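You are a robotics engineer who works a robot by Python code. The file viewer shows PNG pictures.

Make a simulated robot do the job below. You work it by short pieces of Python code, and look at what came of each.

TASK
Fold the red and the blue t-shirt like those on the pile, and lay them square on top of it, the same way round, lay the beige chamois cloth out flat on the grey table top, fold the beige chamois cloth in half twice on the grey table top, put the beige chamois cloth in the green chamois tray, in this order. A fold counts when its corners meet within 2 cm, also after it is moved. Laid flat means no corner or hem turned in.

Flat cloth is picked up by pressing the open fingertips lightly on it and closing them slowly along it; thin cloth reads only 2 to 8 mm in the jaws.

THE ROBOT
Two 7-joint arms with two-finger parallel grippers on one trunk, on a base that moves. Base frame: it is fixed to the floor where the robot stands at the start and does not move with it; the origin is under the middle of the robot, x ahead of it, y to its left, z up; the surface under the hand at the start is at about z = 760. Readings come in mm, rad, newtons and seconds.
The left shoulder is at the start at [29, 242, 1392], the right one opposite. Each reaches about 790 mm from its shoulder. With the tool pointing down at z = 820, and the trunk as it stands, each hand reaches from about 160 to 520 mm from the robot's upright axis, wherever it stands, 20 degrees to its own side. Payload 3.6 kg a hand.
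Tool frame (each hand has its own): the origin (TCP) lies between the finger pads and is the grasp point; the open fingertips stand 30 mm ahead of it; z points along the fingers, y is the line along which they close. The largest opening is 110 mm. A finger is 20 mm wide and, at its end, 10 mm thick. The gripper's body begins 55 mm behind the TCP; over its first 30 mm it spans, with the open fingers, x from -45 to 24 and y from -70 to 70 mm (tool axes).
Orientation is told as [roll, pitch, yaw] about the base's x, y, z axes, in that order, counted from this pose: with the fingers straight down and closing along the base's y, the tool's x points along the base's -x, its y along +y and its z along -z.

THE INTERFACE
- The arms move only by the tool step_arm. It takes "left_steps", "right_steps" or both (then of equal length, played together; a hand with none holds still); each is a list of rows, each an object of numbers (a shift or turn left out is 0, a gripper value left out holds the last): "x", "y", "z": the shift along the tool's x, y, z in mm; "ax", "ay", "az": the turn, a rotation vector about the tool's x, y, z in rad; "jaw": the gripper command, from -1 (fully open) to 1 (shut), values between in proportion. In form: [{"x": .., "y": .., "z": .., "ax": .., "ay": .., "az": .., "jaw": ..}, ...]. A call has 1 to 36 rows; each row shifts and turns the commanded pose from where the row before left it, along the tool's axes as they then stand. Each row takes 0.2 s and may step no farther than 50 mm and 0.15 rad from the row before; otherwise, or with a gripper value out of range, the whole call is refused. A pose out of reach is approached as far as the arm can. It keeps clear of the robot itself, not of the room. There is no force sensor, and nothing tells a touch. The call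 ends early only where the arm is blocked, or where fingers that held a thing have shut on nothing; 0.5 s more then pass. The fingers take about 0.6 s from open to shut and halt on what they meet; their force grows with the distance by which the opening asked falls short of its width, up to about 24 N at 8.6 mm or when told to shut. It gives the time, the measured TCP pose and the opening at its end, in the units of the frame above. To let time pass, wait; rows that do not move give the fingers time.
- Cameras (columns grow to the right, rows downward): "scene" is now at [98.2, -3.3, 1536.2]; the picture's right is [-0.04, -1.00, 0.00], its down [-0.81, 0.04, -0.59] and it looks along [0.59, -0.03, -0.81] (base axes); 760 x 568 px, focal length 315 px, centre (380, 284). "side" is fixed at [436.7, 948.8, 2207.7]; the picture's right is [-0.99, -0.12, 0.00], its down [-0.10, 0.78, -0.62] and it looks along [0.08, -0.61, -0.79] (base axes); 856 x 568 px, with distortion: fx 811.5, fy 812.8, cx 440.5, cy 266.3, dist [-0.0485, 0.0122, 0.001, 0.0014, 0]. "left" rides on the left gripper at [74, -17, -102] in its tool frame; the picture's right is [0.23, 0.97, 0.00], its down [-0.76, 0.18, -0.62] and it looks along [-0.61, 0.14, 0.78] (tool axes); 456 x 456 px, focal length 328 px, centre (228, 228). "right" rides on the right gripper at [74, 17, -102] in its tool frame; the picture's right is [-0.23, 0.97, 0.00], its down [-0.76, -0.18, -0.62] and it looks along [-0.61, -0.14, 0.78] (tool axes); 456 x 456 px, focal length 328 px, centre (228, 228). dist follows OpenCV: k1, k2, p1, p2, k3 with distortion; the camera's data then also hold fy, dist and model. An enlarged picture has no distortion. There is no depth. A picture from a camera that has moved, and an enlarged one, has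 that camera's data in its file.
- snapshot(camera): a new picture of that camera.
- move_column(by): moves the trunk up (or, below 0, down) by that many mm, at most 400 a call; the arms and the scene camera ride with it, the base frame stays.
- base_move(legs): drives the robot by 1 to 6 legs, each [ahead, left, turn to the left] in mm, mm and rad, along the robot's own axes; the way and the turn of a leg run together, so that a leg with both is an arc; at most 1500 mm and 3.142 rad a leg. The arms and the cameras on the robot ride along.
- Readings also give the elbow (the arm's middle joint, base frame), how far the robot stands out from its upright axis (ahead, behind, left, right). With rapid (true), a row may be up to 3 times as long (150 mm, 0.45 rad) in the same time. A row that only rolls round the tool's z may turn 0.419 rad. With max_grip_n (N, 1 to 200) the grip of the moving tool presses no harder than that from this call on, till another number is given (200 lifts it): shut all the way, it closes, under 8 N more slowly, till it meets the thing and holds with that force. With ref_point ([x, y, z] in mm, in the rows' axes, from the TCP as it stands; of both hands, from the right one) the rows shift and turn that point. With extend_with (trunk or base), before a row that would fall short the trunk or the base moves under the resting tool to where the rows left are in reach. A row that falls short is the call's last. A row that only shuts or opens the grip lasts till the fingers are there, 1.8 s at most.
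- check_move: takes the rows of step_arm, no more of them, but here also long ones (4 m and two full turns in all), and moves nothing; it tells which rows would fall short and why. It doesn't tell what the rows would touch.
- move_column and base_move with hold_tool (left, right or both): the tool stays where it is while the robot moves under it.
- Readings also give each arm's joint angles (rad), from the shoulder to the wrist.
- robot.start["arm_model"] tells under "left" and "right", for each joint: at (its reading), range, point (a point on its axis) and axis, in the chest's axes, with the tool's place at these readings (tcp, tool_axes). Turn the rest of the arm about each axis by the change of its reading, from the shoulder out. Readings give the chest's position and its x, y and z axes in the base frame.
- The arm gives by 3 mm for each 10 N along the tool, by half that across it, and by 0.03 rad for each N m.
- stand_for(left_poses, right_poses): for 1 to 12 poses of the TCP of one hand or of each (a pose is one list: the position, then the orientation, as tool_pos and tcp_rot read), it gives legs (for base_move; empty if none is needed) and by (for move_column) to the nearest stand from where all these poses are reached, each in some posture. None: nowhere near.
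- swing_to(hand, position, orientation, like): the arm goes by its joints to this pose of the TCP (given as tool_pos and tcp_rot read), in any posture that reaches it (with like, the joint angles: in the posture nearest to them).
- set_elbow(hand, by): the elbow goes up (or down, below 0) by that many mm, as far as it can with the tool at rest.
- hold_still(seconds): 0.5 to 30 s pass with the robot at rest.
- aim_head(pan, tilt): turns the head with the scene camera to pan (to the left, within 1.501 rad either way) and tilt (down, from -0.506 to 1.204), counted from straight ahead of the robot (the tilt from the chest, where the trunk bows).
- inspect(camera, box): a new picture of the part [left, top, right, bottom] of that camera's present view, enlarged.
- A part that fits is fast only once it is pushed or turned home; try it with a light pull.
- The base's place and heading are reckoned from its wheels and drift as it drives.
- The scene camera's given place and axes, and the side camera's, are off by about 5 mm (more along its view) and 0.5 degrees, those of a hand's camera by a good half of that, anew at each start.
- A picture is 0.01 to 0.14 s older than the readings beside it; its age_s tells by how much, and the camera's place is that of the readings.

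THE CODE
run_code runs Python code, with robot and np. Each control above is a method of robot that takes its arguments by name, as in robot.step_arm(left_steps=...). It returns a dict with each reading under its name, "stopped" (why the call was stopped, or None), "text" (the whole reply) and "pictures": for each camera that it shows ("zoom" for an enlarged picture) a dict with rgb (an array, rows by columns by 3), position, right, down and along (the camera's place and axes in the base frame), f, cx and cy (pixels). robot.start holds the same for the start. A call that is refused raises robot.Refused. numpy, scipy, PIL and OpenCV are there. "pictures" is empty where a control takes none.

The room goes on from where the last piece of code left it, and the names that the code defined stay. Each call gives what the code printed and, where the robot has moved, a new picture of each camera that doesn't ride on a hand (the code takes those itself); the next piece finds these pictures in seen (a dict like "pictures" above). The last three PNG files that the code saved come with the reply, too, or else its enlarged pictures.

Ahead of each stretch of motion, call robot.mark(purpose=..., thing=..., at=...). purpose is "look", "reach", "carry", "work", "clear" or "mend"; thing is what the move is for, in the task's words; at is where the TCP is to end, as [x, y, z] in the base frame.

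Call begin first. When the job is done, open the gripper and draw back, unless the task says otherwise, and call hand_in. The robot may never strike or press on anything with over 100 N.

Request:
begin()

```text
The code runs in /workdir/runs/start0.
t: 0.0
left_tool_pos: [458.1, 214.0, 1415.2]
left_tcp_rot: [0.0, 0.005, 0.009]
left_opening: 109.9
left_joint angles: [2.187, 0.644, -1.766, 1.494, 2.819, -2.22, 1.648]
left_elbow: [254.0, 406.0, 1535.0]
right_tool_pos: [334.3, -105.8, 1419.8]
right_tcp_rot: [-0.005, -0.002, 0.002]
right_opening: 109.9
right_joint angles: [2.14, 0.543, -1.475, 1.894, -1.784, 2.206, -2.496]
right_elbow: [269.0, -378.0, 1540.0]
trunk travel left (down, up): [-506.0, 257.0]
robot x, y, heading: [0.8, 0.6, 0.001]
stands out: [510.0, 300.0, 480.0, 440.0]
chest position: [9.9, 0.2, 1392.3]
chest axes: [[0.9997, 0.0, -0.0264], [0.0, 1.0, 0.0], [0.0264, 0.0, 0.9997]]
head pan, tilt: [-0.044, 0.937]
at 0 s; pictures: scene, side
```

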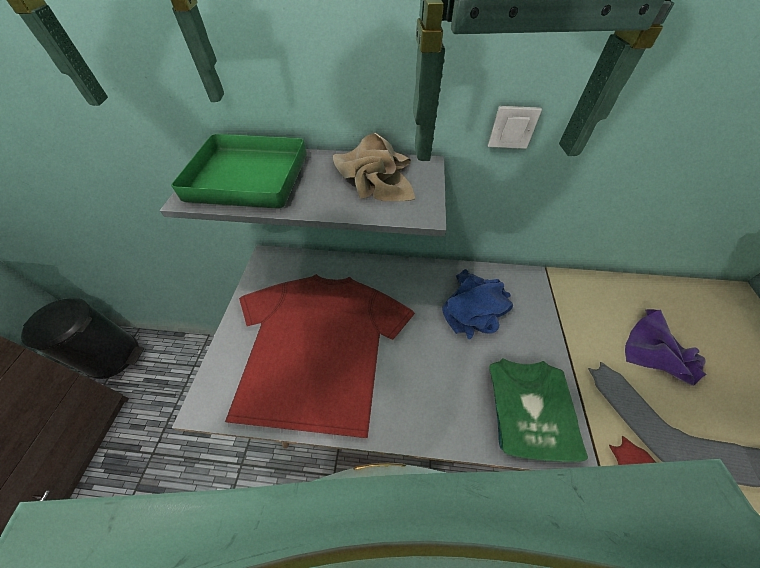

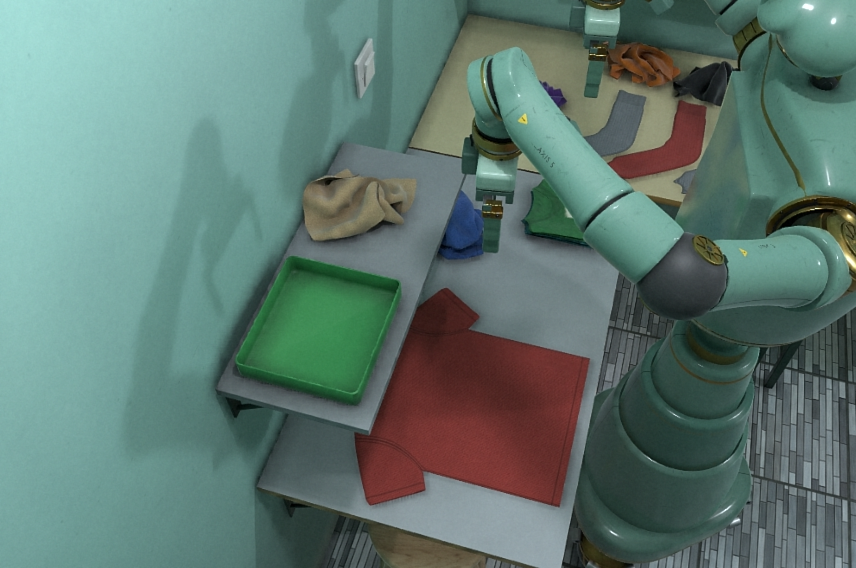

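```python
import numpy as np, json
from PIL import Image
s=robot.start
for k,v in s.items():
    if k not in('pictures',): print(k, v if k!='text' else '')
for k,p in s['pictures'].items():
    print(k,{a:(b if a!='rgb' else b.shape) for a,b in p.items()})
r=robot.inspect(camera='scene',box=[460,330,620,480])
Image.fromarray(r['pictures']['zoom']['rgb']).save('a.png')
print({a:(b if a!='rgb' else b.shape) for a,b in r['pictures']['zoom'].items()})
r=robot.inspect(camera='scene',box=[200,250,440,460])
Image.fromarray(r['pictures']['zoom']['rgb']).save('b.png')
r=robot.inspect(camera='scene',box=[420,250,540,350])
Image.fromarray(r['pictures']['zoom']['rgb']).save('c.png')
```

```text
stopped None
text 
t 0.0
left_tool_pos [458.1, 214.0, 1415.2]
left_tcp_rot [0.0, 0.005, 0.009]
left_opening 109.9
left_joint angles [2.187, 0.644, -1.766, 1.494, 2.819, -2.22, 1.648]
left_elbow [254.0, 406.0, 1535.0]
right_tool_pos [334.3, -105.8, 1419.8]
right_tcp_rot [-0.005, -0.002, 0.002]
right_opening 109.9
right_joint angles [2.14, 0.543, -1.475, 1.894, -1.784, 2.206, -2.496]
right_elbow [269.0, -378.0, 1540.0]
trunk travel left (down, up) [-506.0, 257.0]
robot x, y, heading [0.8, 0.6, 0.001]
stands out [510.0, 300.0, 480.0, 440.0]
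chest position [9.9, 0.2, 1392.3]
chest axes [[0.9997, 0.0, -0.0264], [0.0, 1.0, 0.0], [0.0264, 0.0, 0.9997]]
head pan, tilt [-0.044, 0.937]
arm_model {'left': {'at': [2.18602, 0.6449, -1.76592, 1.49365, 2.81818, -2.22058, 1.64794], 'range': [[-1.15192, 2.96706], [-0.40143, 2.56563], [-2.56563, 2.56563], [0.03491, 2.51327], [-2.86234, 2.86234], [-2.86234, 2.86234], [-3.00197, 3.00197]], 'point': [[19.4, 173.6, 0.3], [19.4, 241.7, 0.3], [80.5, 297.9, 43.5], [240.3, 406.3, 149.6], [317.1, 357.8, 182.6], [442.8, 213.8, 225.2], [444.0, 213.8, 170.2]], 'axis': [[0.0, -1.0, 0.0], [-0.5775, 0.0, 0.8164], [-0.6524, -0.6011, -0.4616], [0.4715, 0.155, -0.8682], [-0.6419, 0.7353, -0.2173], [-0.8746, 0.059, 0.4813], [-0.0217, -0.0002, 0.9998]], 'slides': [False, False, False, False, False, False, False], 'tcp': [446.9, 213.8, 35.2], 'tool_axes': [[-0.9997, -0.0088, -0.0217], [-0.0088, 1.0, 0.0], [0.0217, 0.0002, -0.9998]]}, 'right': {'at': [2.14012, 0.54332, -1.4748, 1.89298, -1.7839, 2.20557, -2.49582], 'range': [[-1.15192, 2.96706], [-0.40143, 2.56563], [-2.56563, 2.56563], [0.03491, 2.51327], [-2.86234, 2.86234], [-2.86234, 2.86234], [-3.00197, 3.00197]], 'point': [[19.4, -173.7, 0.2], [19.4, -241.8, 0.2], [86.9, -290.2, 43.5], [255.4, -378.2, 154.8], [291.2, -295.1, 188.7], [317.4, -104.8, 226.6], [319.0, -105.0, 171.6]], 'axis': [[0.0, -1.0, 0.0], [0.5395, 0.0, -0.842], [0.7207, -0.5171, 0.4617], [-0.5787, -0.082, 0.8114], [0.1339, 0.9719, 0.1937], [-0.508, 0.6879, -0.5184], [0.0288, -0.0049, -0.9996]], 'slides': [False, False, False, False, False, False, False], 'tcp': [322.9, -105.7, 36.7], 'tool_axes': [[-0.9996, -0.0022, -0.0288], [-0.0021, 1.0, -0.005], [0.0288, -0.0049, -0.9996]]}}
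scene {'position': array([  98.2,   -3.3, 1536.2]), 'right': array([-4.41e-02, -9.99e-01,  1.00e-04]), 'down': array([-0.8057,  0.0355, -0.5913]), 'along': array([ 0.5907, -0.0261, -0.8065]), 'f': 315.0, 'cx': 380.0, 'cy': 284.0, 'age_s': 0.035, 'rgb': (568, 760, 3)}
right {'position': array([ 260.8,  -88. , 1522.7]), 'right': array([ 0.2256,  0.9742, -0.0036]), 'down': array([ 0.7606, -0.1738,  0.6256]), 'along': array([ 0.6088, -0.1438, -0.7801]), 'f': 327.9, 'cx': 228.0, 'cy': 228.0, 'age_s': 0.036, 'rgb': (456, 456, 3)}
left {'position': array([ 385.4,  196. , 1517.9]), 'right': array([-0.2352,  0.972 ,  0.002 ]), 'down': array([0.7631, 0.1833, 0.6197]), 'along': array([ 0.6019,  0.1472, -0.7848]), 'f': 327.9, 'cx': 228.0, 'cy': 228.0, 'age_s': 0.042, 'rgb': (456, 456, 3)}
side {'position': array([ 436.7,  948.8, 2207.7]), 'right': array([-0.9924, -0.1231,  0.    ]), 'down': array([-0.0966,  0.7791, -0.6194]), 'along': array([ 0.0762, -0.6146, -0.7851]), 'f': 811.5, 'cx': 440.5, 'cy': 266.3, 'fy': 812.8, 'dist': array([-0.0485,  0.0122,  0.001 ,  0.0014,  0.    ]), 'model': 'radial', 'age_s': 0.023, 'rgb': (568, 856, 3)}
{'position': array([  98.2,   -3.3, 1536.2]), 'right': array([-4.41e-02, -9.99e-01,  1.00e-04]), 'down': array([-0.8057,  0.0355, -0.5913]), 'along': array([ 0.5907, -0.0261, -0.8065]), 'f': 1192.9, 'cx': -225.9, 'cy': -174.2, 'age_s': 0.035, 'rgb': (568, 760, 3)}
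at 0 s; pictures: a.png, b.png, c.png
```

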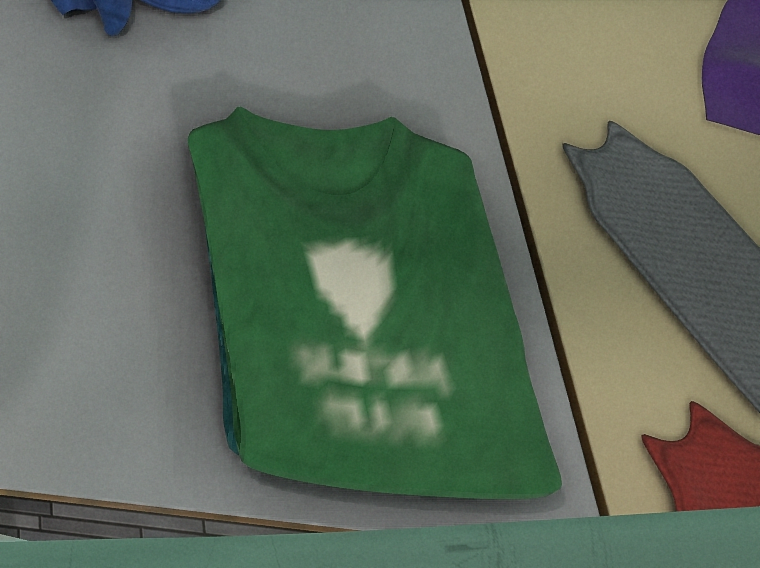

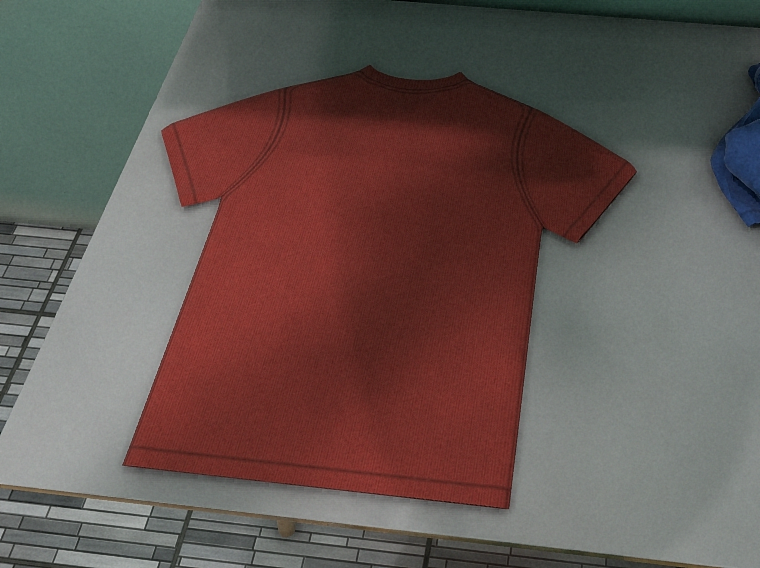

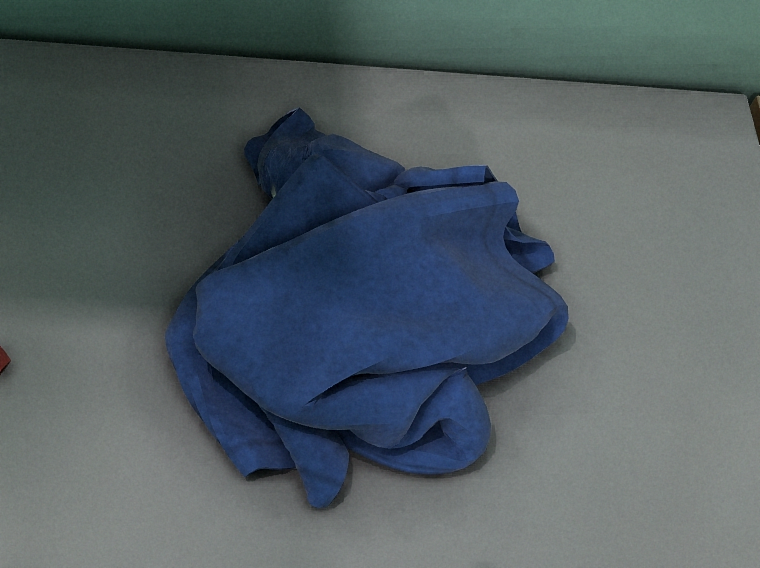

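```python
import cv2
from scipy.spatial.transform import Rotation as Rot
def ray(p,u,v):
    if 'dist' in p and p.get('dist') is not None:
        K=np.array([[p['f'],0,p['cx']],[0,p.get('fy',p['f']),p['cy']],[0,0,1]])
        x,y=cv2.undistortPoints(np.array([[[u,v]]],float),K,np.array(p['dist']))[0,0]
    else:
        x=(u-p['cx'])/p['f']; y=(v-p['cy'])/p['f']
    d=np.array(p['right'])*x+np.array(p['down'])*y+np.array(p['along'])
    return np.array(p['position'],float), d/np.linalg.norm(d)
def onz(p,u,v,z=760):
    o,d=ray(p,u,v); return o+d*(z-o[2])/d[2]
def proj(p,P):
    P=np.atleast_2d(np.array(P,float))-np.array(p['position'])
    x=P@np.array(p['right']); y=P@np.array(p['down']); z=P@np.array(p['along'])
    x=x/z;y=y/z
    if 'dist' in p and p.get('dist') is not None:
        k1,k2,p1,p2,k3=p['dist']; r2=x*x+y*y; f=1+k1*r2+k2*r2*r2+k3*r2**3
        x,y=x*f+2*p1*x*y+p2*(r2+2*x*x), y*f+p1*(r2+2*y*y)+2*p2*x*y
    return np.stack([x*p['f']+p['cx'],y*p.get('fy',p['f'])+p['cy']],-1)
def tri(*obs):
    A=np.zeros((3,3));b=np.zeros(3);R=[]
    for p,u,v in obs:
        o,d=ray(p,u,v);M=np.eye(3)-np.outer(d,d);A+=M;b+=M@o;R.append((o,M))
    X=np.linalg.solve(A,b)
    return X.round(1),[round(float(np.linalg.norm(M@(X-o))),1) for o,M in R]
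def ortho(p,x0,x1,y0,y1,z=760,s=1.0,grid=50,name=None):
    # top view: up = +x, left = +y
    H=int((x1-x0)*s);W=int((y1-y0)*s)
    xs=x1-(np.arange(H)+.5)/s; ys=y1-(np.arange(W)+.5)/s
    X,Y=np.meshgrid(xs,ys,indexing='ij')
    uv=proj(p,np.stack([X.ravel(),Y.ravel(),np.full(X.size,z)],-1)).reshape(H,W,2).astype(np.float32)
    im=cv2.remap(p['rgb'],uv[...,0]-.5,uv[...,1]-.5,cv2.INTER_CUBIC).copy()
    if grid:
        ov=im.copy()
        for x in np.arange(np.ceil(x0/grid)*grid,x1,grid):
            r=int((x1-x)*s);cv2.line(ov,(0,r),(W,r),(255,255,0),1)
        for y in np.arange(np.ceil(y0/grid)*grid,y1,grid):
            c=int((y1-y)*s);cv2.line(ov,(c,0),(c,H),(255,255,0),1)
        im=cv2.addWeighted(im,.8,ov,.2,0)
        for x in np.arange(np.ceil(x0/grid)*grid,x1,grid):
            r=int((x1-x)*s);cv2.putText(im,str(int(x)),(2,r-2),0,.4,(255,255,0),1)
        for y in np.arange(np.ceil(y0/grid)*grid,y1,grid):
            c=int((y1-y)*s);cv2.putText(im,str(int(y)),(c+2,12),0,.4,(255,255,0),1)
    if name: Image.fromarray(im).save(name)
    return im
S0=robot.start['pictures']['scene'];D0=robot.start['pictures']['side']
print('hem L',tri((S0,226,421),(D0,559,505)))
print('hem R',tri((S0,367,437),(D0,589,359)))
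print('sleeve L top',tri((S0,240,297),(D0,369,504)))
print('sleeve L bot',tri((S0,247,326),(D0,425,490)))
print('sleeve R top',tri((S0,415,313),(D0,446,288)))
print('sleeve R bot',tri((S0,393,340),(D0,479,317)))
print('shelf FL',tri((S0,161,210),(D0,371,431)))
print('tray FL',tri((S0,172,185),(D0,358,398)))
print('tray FR',tri((S0,282,193),(D0,401,281)))
print('tray BL',tri((S0,213,134),(D0,236,360)))
print('tray BR',tri((S0,304,139),(D0,290,257)))
print('shelf BR',tri((S0,444,156),(D0,343,143)))
print('table BL',tri((S0,257,244),(D0,256,486)))
print('chamois corner',tri((S0,415,199),(D0,416,179)))
ortho(S0,100,850,-800,600,s=1,name='a.png');ortho(D0,100,850,-800,600,s=1,name='b.png')
Image.fromarray(np.hstack([robot.start['pictures']['left']['rgb'],robot.start['pictures']['right']['rgb']])).save('c.png')
```

```text
hem L (array([290. , 345.7, 758.8]), [0.5, 0.5])
hem R (array([240.2,  20.2, 758.9]), [1.1, 1.1])
sleeve L top (array([638.9, 388.1, 759.7]), [1.4, 1.4])
sleeve L bot (array([539.8, 347.7, 759.2]), [1.1, 1.1])
sleeve R top (array([ 557.5, -123.3,  762.8]), [0.3, 0.3])
sleeve R bot (array([477.2, -55.2, 761.2]), [0.1, 0.1])
shelf FL (array([ 607.8,  413.1, 1115.2]), [1.2, 1.2])
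tray FL (array([ 631.5,  380.3, 1154. ]), [3.2, 3.2])
tray FR (array([ 599.6,  161.7, 1154.6]), [0.8, 0.8])
tray BL (array([ 821.9,  347.1, 1158. ]), [2.9, 2.9])
tray BR (array([ 790.1,  137.7, 1156.4]), [0.5, 0.5])
shelf BR (array([ 768.3, -182.9, 1119. ]), [0.1, 0.1])
table BL (array([857.3, 379.5, 756.2]), [1.5, 1.5])
chamois corner (array([ 612. ,  -97.8, 1123.6]), [1.2, 1.2])
at 0 s; pictures: a.png, b.png, c.png
```

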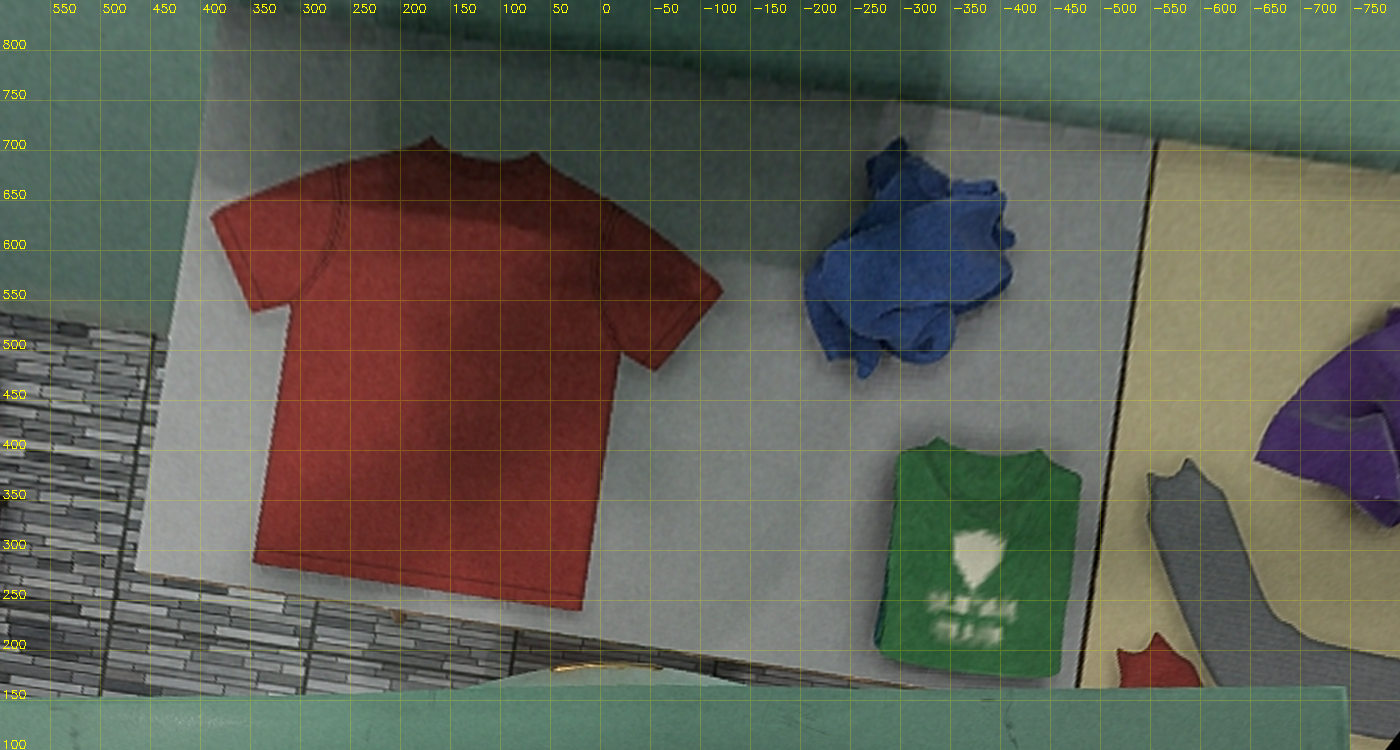

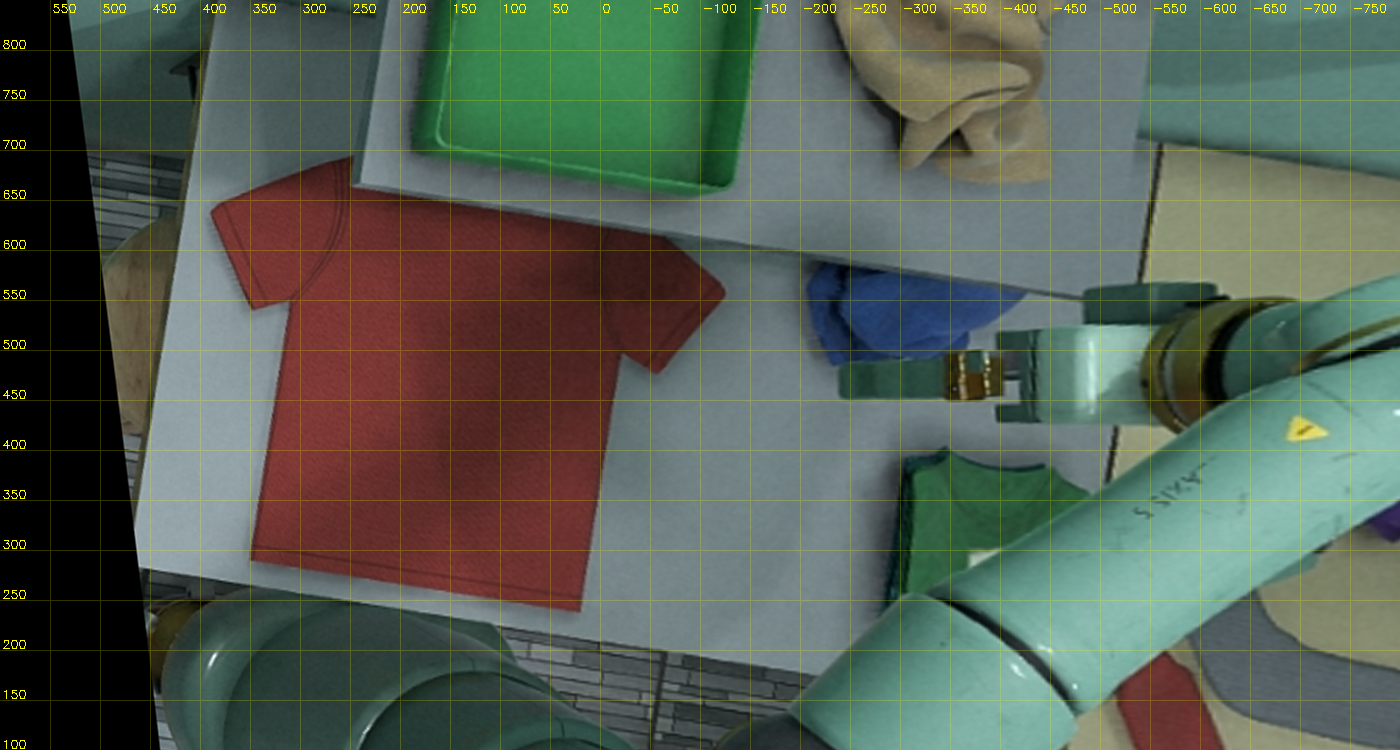

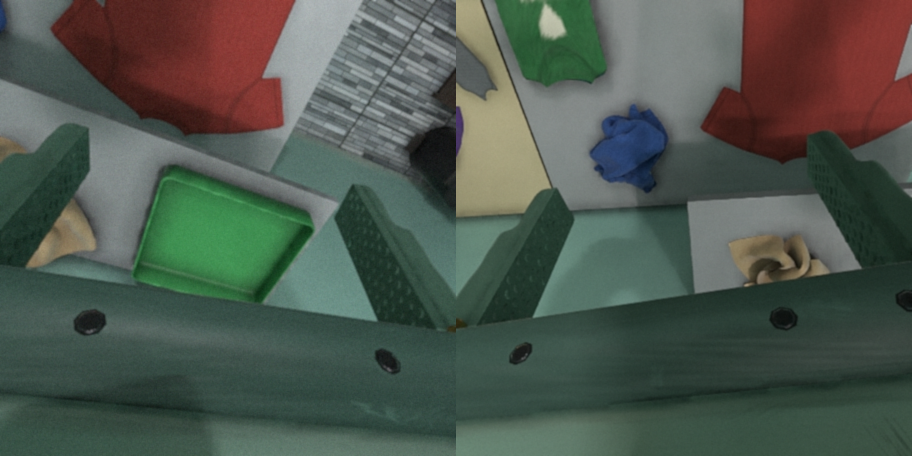

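```python
def zoom(cam,box,name=None):
    p=robot.inspect(camera=cam,box=[int(b) for b in box])['pictures']['zoom']
    if name: Image.fromarray(p['rgb']).save(name)
    return p
Z1=zoom('side',[505,165,625,255],'a.png')
Z2=zoom('right',[20,0,170,110],'b.png')
Z3=zoom('scene',[475,350,605,470],'c.png')
```

```text
at 0 s; pictures: a.png, b.png, c.png
```

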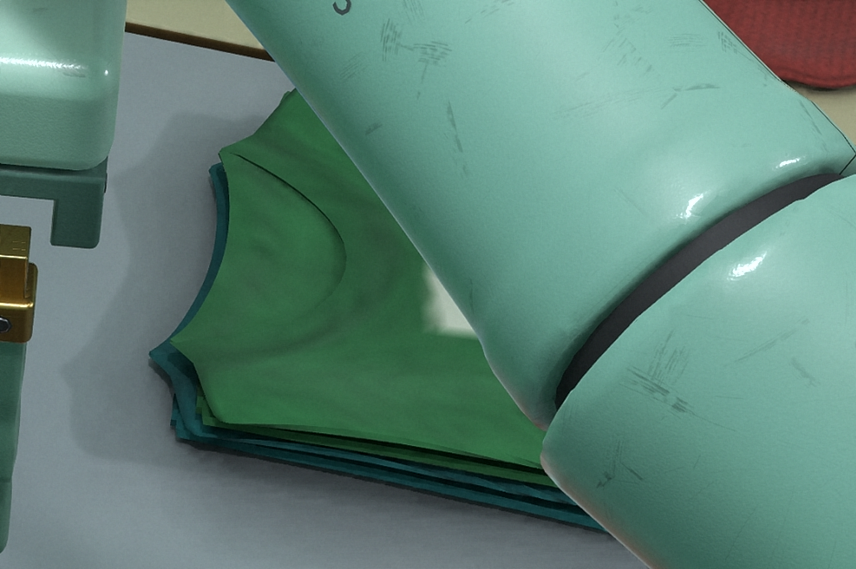

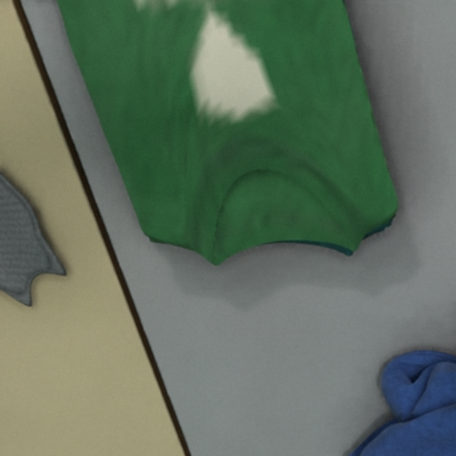

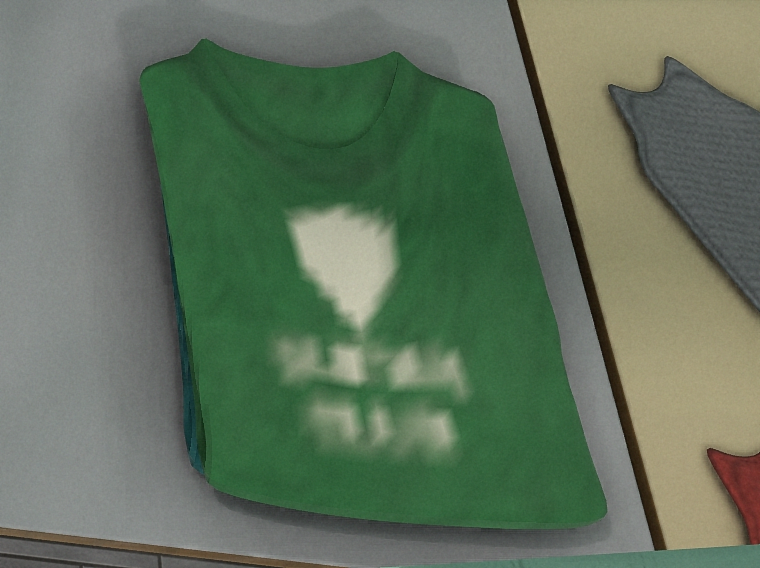

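```python
TH=np.radians(-8.65)
U=np.array([np.cos(TH),np.sin(TH),0]);V=np.array([-np.sin(TH),np.cos(TH),0]);Zh=np.array([0,0,1.])
TB=np.stack([U,V,Zh],1)
def T(P): return (np.array(P,float)@TB).round(1)
def B(u,v=None,z=None):
    return TB@np.array(u if v is None else [u,v,z],float)
for n,o in dict(colL=[(Z3,204,39),(Z1,170,341),(Z2,358,246)],colR=[(Z3,397,52),(Z1,220,152),(Z2,216,264)],neck=[(Z3,320,148),(Z1,345,255),(Z2,268,171)],shL=[(Z3,141,72),(Z1,218,422),(Z2,397,208)],shR=[(Z3,493,100),(Z1,292,91),(Z2,147,237)]).items():
    X,e=tri(*o);print(n,T(X),e)
for q in [(210,487),(606,515),(400,520),(545,527),(170,270),(555,300)]:
    print(q,T(onz(Z3,*q,790)))
def orthoT(p,u0,u1,v0,v1,z=760,s=1.0,grid=50,name=None):
    q=dict(p)
    for k in('position','right','down','along'): q[k]=np.array(p[k])@TB
    return ortho(q,u0,u1,v0,v1,z,s,grid,name)
orthoT(S0,150,800,-500,550,s=1.3,name='a.png')
orthoT(Z3,180,500,-480,-180,z=790,s=3,grid=20,name='b.png')
print(robot.stand_for(left_poses=[list(B(570,465,795))+[0,0,TH],list(B(570,150,795))+[0,0,TH]],right_poses=[list(B(245,375,795))+[0,0,TH],list(B(245,245,795))+[0,0,TH]]))
```

```text
colL [ 442.3 -255.   797.6] [2.9, 1.3, 3.2]
colR [ 445.4 -354.8  797.6] [1.9, 2.7, 3.3]
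neck [ 387.1 -299.2  812.1] [4.9, 1.5, 6.2]
shL [ 419.1 -221.   799. ] [1.8, 3.3, 3.4]
shR [ 426.  -399.8  792.3] [3.3, 2.9, 3.7]
(210, 487) [ 230.4 -237.4  790. ]
(606, 515) [ 237.9 -409.7  790. ]
(400, 520) [ 226.2 -319.   790. ]
(545, 527) [ 230.2 -381.7  790. ]
(170, 270) [ 323.3 -229.8  790. ]
(555, 300) [ 328.9 -410.9  790. ]
{'stopped': None, 'text': 'legs: [[150.0, 600.0, 0.0], [0.0, 0.0, -1.571]]\nby: -300.0', 'legs': [[150.0, 600.0, 0.0], [0.0, 0.0, -1.571]], 'by': -300.0, 'pictures': {}}
at 0 s; pictures: scene, side, a.png, b.png
```

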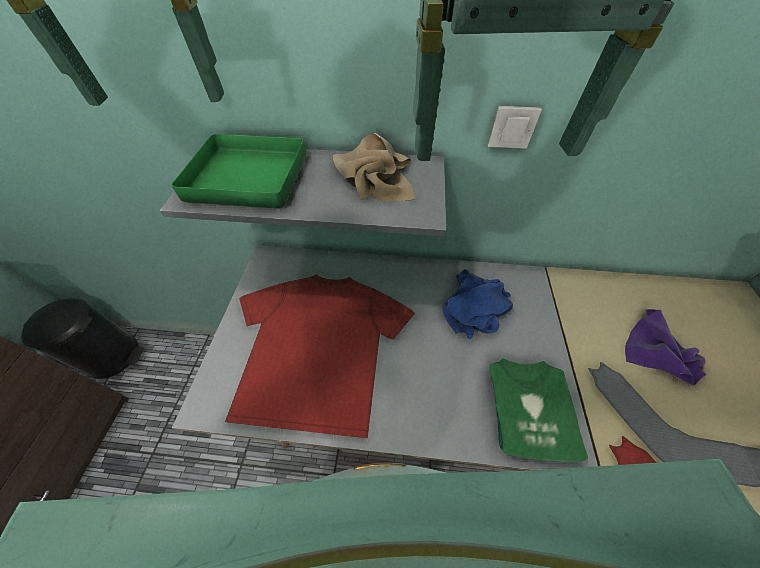

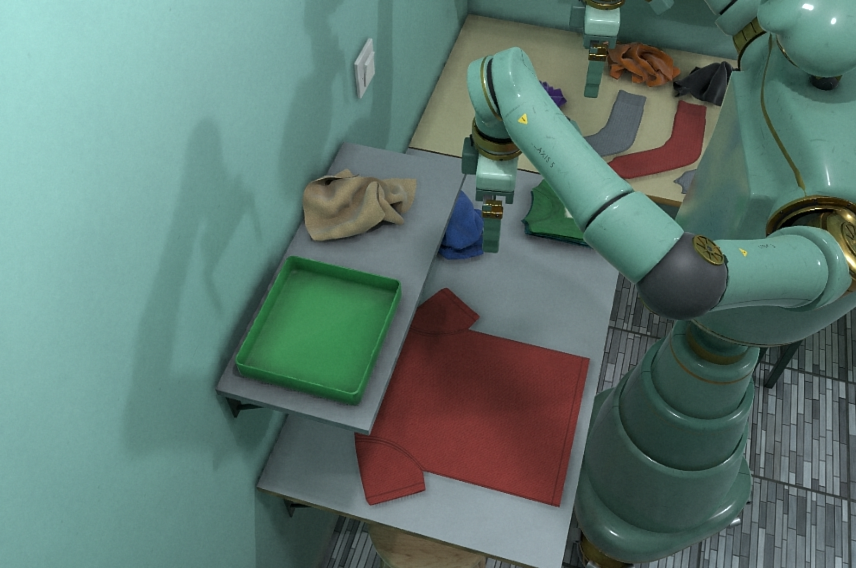

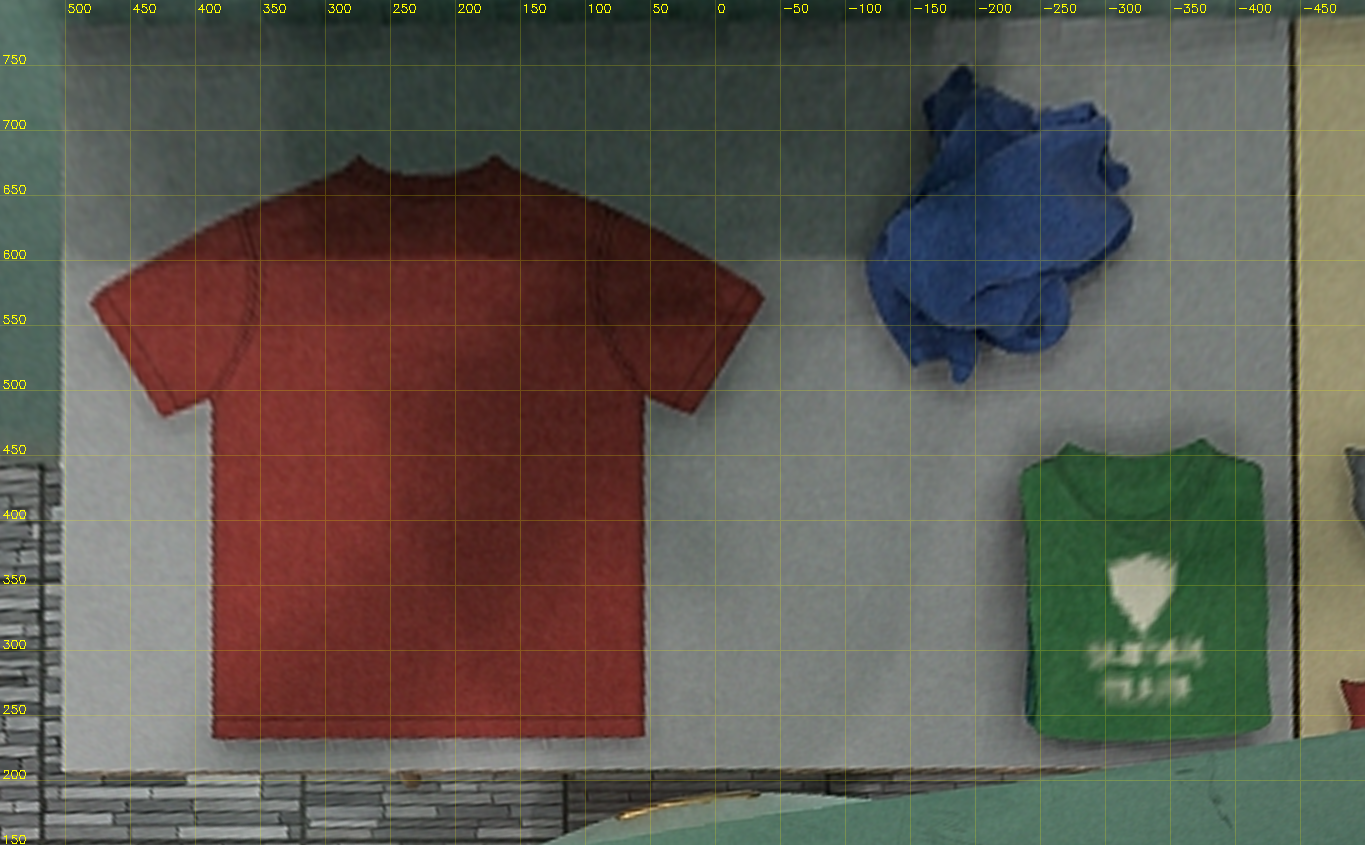

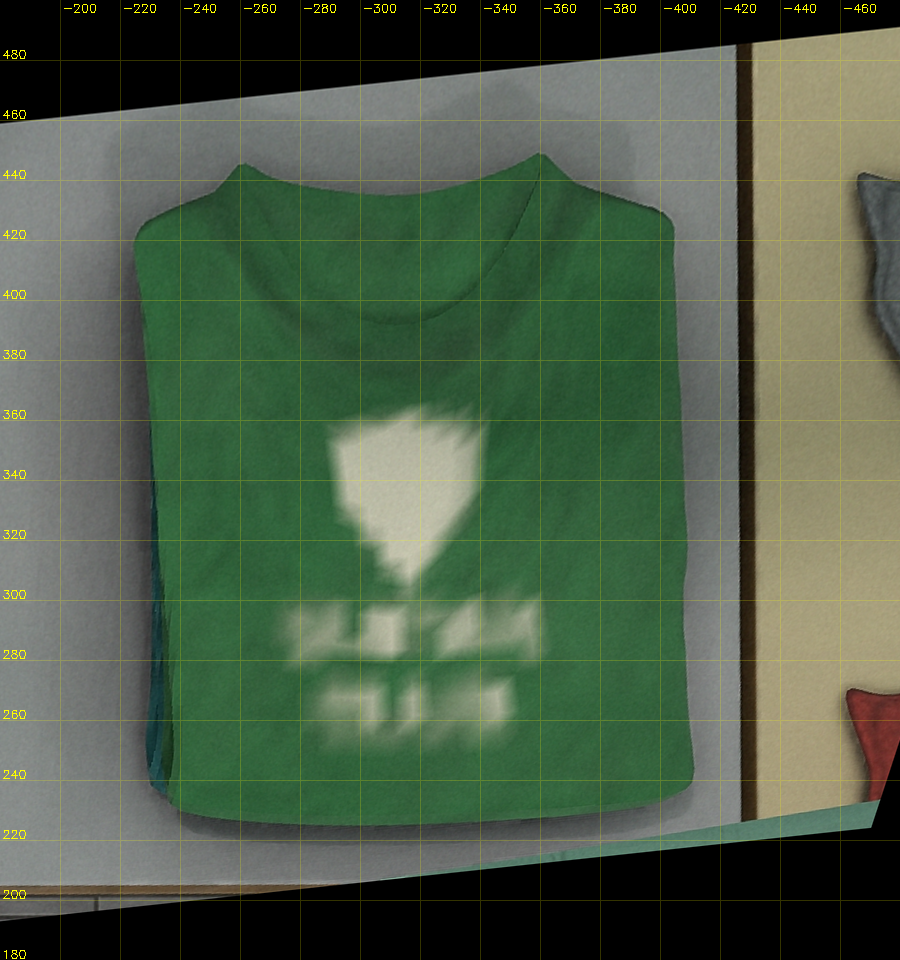

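```python
Za=zoom('side',[330,420,660,568],'a.png')
Zb=zoom('scene',[230,415,470,495],'b.png')
for z in(0,100,200): print(z,'leg',T(onz(S0,284,447,z)),'wheel',T(onz(D0,605,555,z)))
for z in (400,450,600): print(z,[T(onz(D0,*q,z)) for q in[(366,530),(375,555),(485,560)]])
R0=np.diag([-1.,1,-1])
def rpy2R(r): return Rot.from_euler('xyz',r).as_matrix()@R0
def R2rpy(R): return Rot.from_matrix(R@R0.T).as_euler('xyz')
def Rz(a): return Rot.from_euler('z',a,degrees=True).as_matrix()
def Ry(a): return Rot.from_euler('y',a,degrees=True).as_matrix()
def Rx(a): return Rot.from_euler('x',a,degrees=True).as_matrix()
# hypothetical stand: poses given relative to the robot
def hp(u,v,z,fw=0,side=0,yaw=0):
    return [u,v,z]+list(R2rpy(Rx(side)@Ry(-fw)@Rz(yaw)@R0))
for back in (0,40,80):
  for fw in (20,35):
    r=robot.stand_for(left_poses=[hp(540+back,230,790,fw),hp(540+back,-55,800,fw),hp(540+back,90,880,fw)],right_poses=[hp(255+back,155,790),hp(255+back,20,800)])
    print(back,fw,r['legs'],r['by'])
```

```text
0 leg [291.5 455.5   0. ] wheel [ 60.  167.3   0. ]
100 leg [278.9 426.6 100. ] wheel [ 70.3 205.2 100. ]
200 leg [266.3 397.7 200. ] wheel [ 80.7 243.1 200. ]
400 [array([632.3, 408.8, 400. ]), array([594.7, 457.2, 400. ]), array([356.4, 401.3, 400. ])]
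450 [array([622.8, 425.3, 450. ]), array([586.2, 472.3, 450. ]), array([354.5, 418. , 450. ])]
600 [array([594.3, 474.7, 600. ]), array([560.9, 517.7, 600. ]), array([348.9, 468. , 600. ])]
0 20 [] -200.0
0 35 [] -200.0
40 20 [[-75.0, 75.0, 0.0], [0.0, 0.0, -0.262]] -400.0
40 35 [[-75.0, 0.0, 0.0]] -400.0
80 20 [] -300.0
80 35 [] -300.0
at 0 s; pictures: scene, side, a.png, b.png
```

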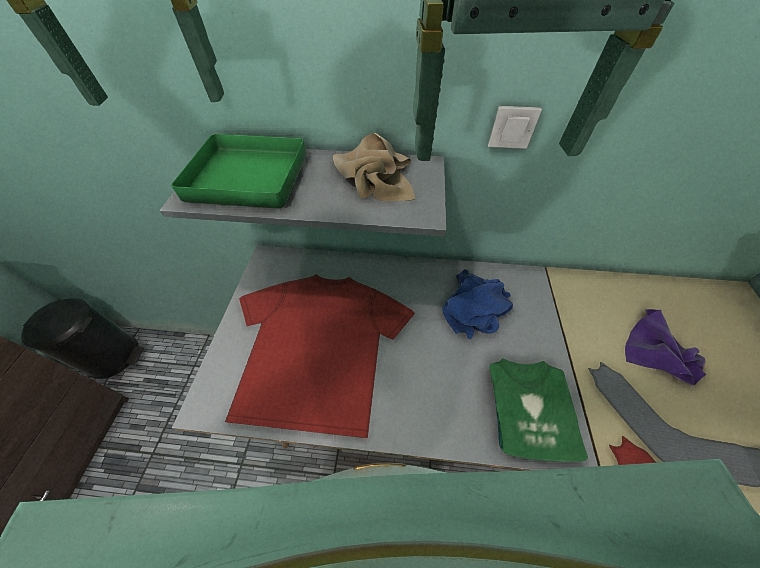

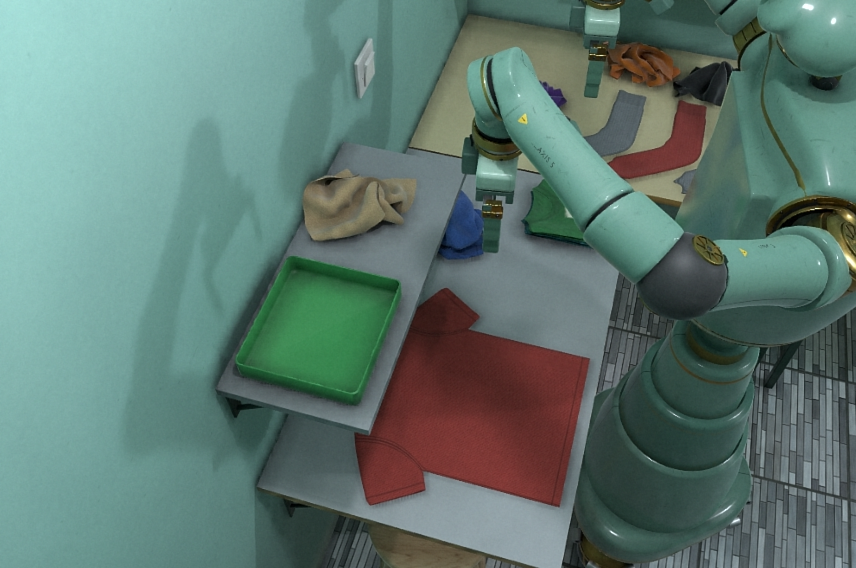

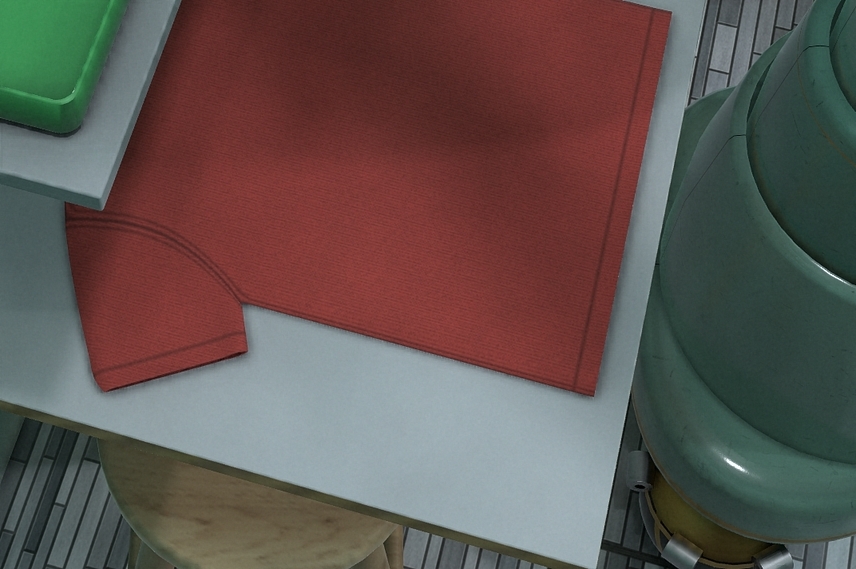

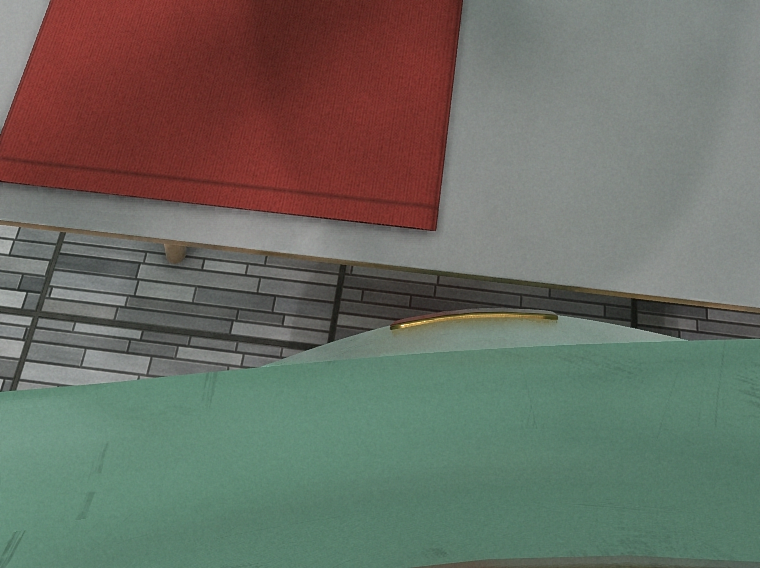

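```python
ST=dict(robot.start)
CMD={}
def upd(r):
    global ST
    ST={**ST,**{k:v for k,v in r.items() if k!='pictures'}}
    return r
def meas(h): return np.array(ST[h+'_tool_pos'],float), rpy2R(ST[h+'_tcp_rot'])
def sync(h=None):
    for k in ([h] if h else ['left','right']): CMD[k]=meas(k)
def show():
    for h in('left','right'):
        p,R=meas(h);print(h,'tcp',T(p),'cmd',T(CMD[h][0]),'open',ST[h+'_opening'],'elbow',T(ST[h+'_elbow']),'q',ST[h+'_joint angles'])
    print('t',ST['t'],'stopped',ST['stopped'],'base',T(list(ST['robot x, y, heading'][:2])+[0])[:2],round(np.degrees(ST['robot x, y, heading'][2]-TH),2),'chest',T(ST['chest position']))
def leg_to(u,v,hd=0):
    x,y,h=ST['robot x, y, heading'];P=B(u,v,0);th=TH+np.radians(hd)-h
    d=Rz(-np.degrees(h))[:2,:2]@(P[:2]-[x,y])
    M=np.eye(2) if abs(th)<1e-4 else np.array([[np.sin(th),-(1-np.cos(th))],[1-np.cos(th),np.sin(th)]])/th
    a=np.linalg.solve(M,d);return [float(a[0]),float(a[1]),float(th)]
sync()
robot.mark(purpose='reach',thing='red t-shirt',at=list(map(float,B(550,450,792))))
r=upd(robot.base_move(legs=[leg_to(-30,220)]));print(r['text'])
r=upd(robot.move_column(by=-230));print(r['text'])
sync();show()
```

```text
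t: 2.5
left_tool_pos: [487.4, 357.7, 1414.9]
left_tcp_rot: [0.0, 0.005, -0.141]
left_opening: 109.9
left_joint angles: [2.185, 0.644, -1.766, 1.492, 2.819, -2.22, 1.648]
left_elbow: [314.2, 577.9, 1534.9]
right_tool_pos: [316.8, 60.2, 1420.4]
right_tcp_rot: [-0.005, -0.002, -0.148]
right_opening: 109.9
right_joint angles: [2.142, 0.543, -1.475, 1.892, -1.784, 2.206, -2.498]
right_elbow: [211.1, -200.0, 1540.0]
trunk travel left (down, up): [-506.0, 257.0]
robot x, y, heading: [0.2, 217.8, -0.153]
stands out: [510.0, 300.0, 480.0, 440.0]
chest position: [12.2, 213.7, 1392.1]
chest axes: [[0.9883, -0.1502, -0.0264], [0.1502, 0.9887, -0.0007], [0.0262, -0.0033, 0.9997]]
head pan, tilt: [-0.044, 0.937]
t: 5.9
left_tool_pos: [487.3, 356.9, 1186.2]
left_tcp_rot: [0.0, 0.003, -0.141]
left_opening: 109.9
left_joint angles: [2.527, 0.717, -1.937, 1.717, 2.859, -2.059, 1.625]
left_elbow: [330.1, 595.1, 1331.0]
right_tool_pos: [316.3, 60.0, 1191.0]
right_tcp_rot: [-0.004, -0.004, -0.148]
right_opening: 109.9
right_joint angles: [2.335, 0.572, -1.428, 2.047, -1.655, 2.147, -2.323]
right_elbow: [249.1, -214.0, 1318.0]
trunk travel left (down, up): [-276.0, 487.0]
robot x, y, heading: [0.2, 217.8, -0.153]
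stands out: [510.0, 300.0, 500.0, 450.0]
chest position: [62.7, 205.0, 1162.8]
chest axes: [[0.9742, -0.1481, -0.17], [0.1503, 0.9886, 0.0], [0.1681, -0.0255, 0.9854]]
head pan, tilt: [-0.044, 0.937]
left tcp [ 428.1  426.1 1186.2] cmd [ 428.1  426.1 1186.2] open 109.9 elbow [ 236.8  638.  1331. ] q [2.527, 0.717, -1.937, 1.717, 2.859, -2.059, 1.625]
right tcp [ 303.7  106.9 1191. ] cmd [ 303.7  106.9 1191. ] open 109.9 elbow [ 278.5 -174.1 1318. ] q [2.335, 0.572, -1.428, 2.047, -1.655, 2.147, -2.323]
t 5.9 stopped None base [-32.6 215.4] -0.12 chest [  31.2  212.1 1162.8]
at 6 s; pictures: scene, side
```

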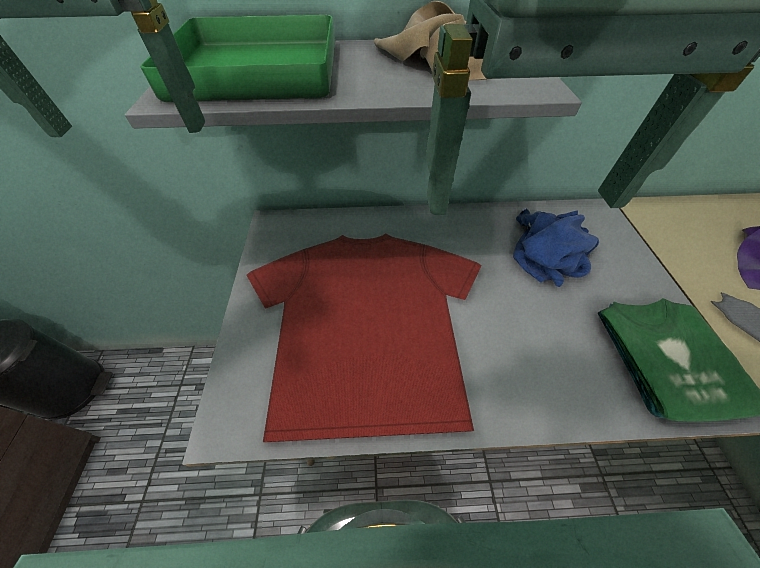

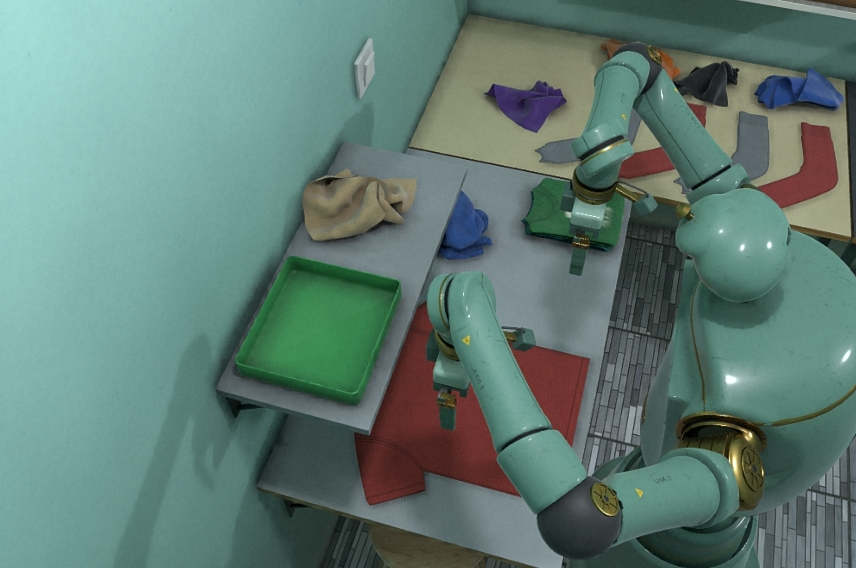

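```python
S=seen['scene'];D=seen['side']
print(T(S['position']))
Zs=zoom('scene',[235,220,495,450])
orthoT(Zs,190,720,-70,520,z=762,s=1.8,name='a.png')
Zp=zoom('scene',[590,285,760,430],'b.png')
AM=robot.start['arm_model']
def fk(h,q,chest=None):
    m=AM[h];Rr=np.eye(3);t=np.zeros(3);pts=[]
    for i in range(7):
        a=np.array(m['axis'][i]);a=a/np.linalg.norm(a);p=np.array(m['point'][i])
        pts.append(Rr@p+t)
        Ri=Rot.from_rotvec(a*(q[i]-m['at'][i])).as_matrix()
        t=t+Rr@(p-Ri@p);Rr=Rr@Ri
    P=Rr@np.array(m['tcp'])+t;Rt=Rr@np.array(m['tool_axes']).T
    cp=np.array(ST['chest position']);C=np.array(ST['chest axes']).T
    return C@P+cp,C@Rt,np.array([C@p+cp for p in pts])
for h in('left','right'):
    P,Rr,pts=fk(h,ST[h+'_joint angles']);print(T(P),T(pts))
im=D['rgb'].copy()
for h in('left','right'):
    P,Rr,pts=fk(h,ST[h+'_joint angles'])
    for q in proj(D,np.vstack([pts,P,P+30*Rr[:,2]])): cv2.circle(im,(int(q[0]),int(q[1])),2,(255,0,0),-1)
Image.fromarray(cv2.resize(im[20:568,380:856],None,fx=1.8,fy=1.8)).save('c.png')
from scipy.spatial.transform import Slerp
def ORI(fw=0,side=0,yaw=0):
    # fw: fingers lean towards the wall; side: fingers lean to the left; yaw about the fingers (ccw from above)
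    return TB@Rx(side)@Ry(-fw)@Rz(yaw)@R0
def jaw(w): return float(np.clip(1-2*w/110,-1,1))
def rows_of(h,poses,start=None):
    p,R=start or CMD[h];rows=[]
    for P,Rn,w in poses:
        d=R.T@(P-p);a=Rot.from_matrix(R.T@Rn).as_rotvec()
        row=dict(x=d[0],y=d[1],z=d[2],ax=a[0],ay=a[1],az=a[2]);row={k:float(v) for k,v in row.items()}
        if w is not None: row['jaw']=jaw(w)
        rows.append(row);p,R=P,Rn
    return rows
from scipy.interpolate import PchipInterpolator
OPEN={'left':110,'right':110}
def curve(h,way,smooth=True):
    # way: list of (uvz, R or None, opening or None); returns f(s), s in 0..len(way)
    P=[CMD[h][0]];Rs=[CMD[h][1]];W=[OPEN[h]]
    for w in way:
        w=list(w)+[None]*(3-len(w))
        P.append(P[-1] if w[0] is None else B(w[0]));Rs.append(Rs[-1] if w[1] is None else w[1]);W.append(W[-1] if w[2] is None else w[2])
    return np.array(P),Rs,np.array(W,float)
def plan(left=None,right=None,step=40,rot=.12,smooth=True,n=None):
    ws={h:w for h,w in(('left',left),('right',right)) if w}
    cs={h:curve(h,w) for h,w in ws.items()};K=len(next(iter(ws.values())))
    step=np.broadcast_to(step,(K,));dur=np.full(K,1e-3)
    for h,(P,Rs,W) in cs.items():
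        for i in range(K):
            dur[i]=max(dur[i],np.linalg.norm(P[i+1]-P[i])/step[i],Rot.from_matrix(Rs[i].T@Rs[i+1]).magnitude()/rot,abs(W[i+1]-W[i])/35)
    tt=np.r_[0,np.cumsum(dur)];N=n or max(1,int(np.ceil(tt[-1]-1e-6)))
    while True:
        ts=np.linspace(0,tt[-1],N+1)[1:];ts[-1]=tt[-1];out={}
        for h,(P,Rs,W) in cs.items():
            Pt=P@TB
            Q=PchipInterpolator(tt,Pt)(ts) if smooth and K>1 else np.stack([np.interp(ts,tt,Pt[:,j]) for j in range(3)],1)
            RR=Slerp(tt,Rot.from_matrix(np.array(Rs)))(ts).as_matrix()
            out[h]=[(B(q),r_,float(w)) for q,r_,w in zip(Q,RR,np.interp(ts,tt,W))]
        ok=True
        for h in out:
            for r in rows_of(h,out[h]):
                if np.linalg.norm([r['x'],r['y'],r['z']])>49.5 or np.linalg.norm([r['ax'],r['ay'],r['az']])>.148: ok=False
        if ok: return out
        N+=1
def check(pl):
    r=robot.check_move(**{h+'_steps':rows_of(h,p[:36]) for h,p in pl.items()});print(r['text'])
def run(pl,quiet=False,**kw):
    N=len(next(iter(pl.values())))
    for i in range(0,N,36):
        r=upd(robot.step_arm(**{h+'_steps':rows_of(h,p[i:i+36]) for h,p in pl.items()},**kw))
        for h,p in pl.items():
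            e=p[i:i+36][-1];CMD[h]=(e[0],e[1]);OPEN[h]=e[2] if e[2] is not None else OPEN[h]
        err={h:np.linalg.norm(meas(h)[0]-CMD[h][0]) for h in pl}
        if r['stopped'] or max(err.values())>12:
            print('!!',r['text']);show();return False
    if not quiet: show()
    return True
def go(left=None,right=None,quiet=False,kw={},**k): return run(plan(left,right,**k),quiet,**kw)
def mark(purpose,thing,at): robot.mark(purpose=purpose,thing=thing,at=[round(float(x),1) for x in B(at)])
def snap(c,name=None):
    p=robot.snapshot(camera=c)['pictures'][c]
    if name: Image.fromarray(p['rgb']).save(name)
    return p
pl=plan(left=[((450,440,950),ORI(10),80),((545,451,825),ORI(15),55)],right=[((280,300,950),ORI(0),80),((258,372,825),ORI(0),45)])
print(len(pl['left']));check(pl)
```

```text
[ 134.2  208.7 1303.8]
[ 427.7  425.7 1186.7] [[  50.3  385.7 1159.8]
 [  50.3  453.8 1159.8]
 [ 100.2  515.2 1209.7]
 [ 236.6  638.2 1331.4]
 [ 310.4  581.3 1356.9]
 [ 428.3  426.2 1376.8]
 [ 428.1  426.  1321.8]]
[ 303.5  106.8 1191.3] [[  50.3   38.4 1159.7]
 [  50.3  -29.7 1159.7]
 [ 115.6  -80.4 1203.8]
 [ 278.4 -174.2 1318.7]
 [ 301.7  -86.1 1350.8]
 [ 302.6  107.3 1381.3]
 [ 302.9  107.2 1326.3]]
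12
every row is in reach
at 6 s; pictures: scene, side, a.png, b.png, c.png
```

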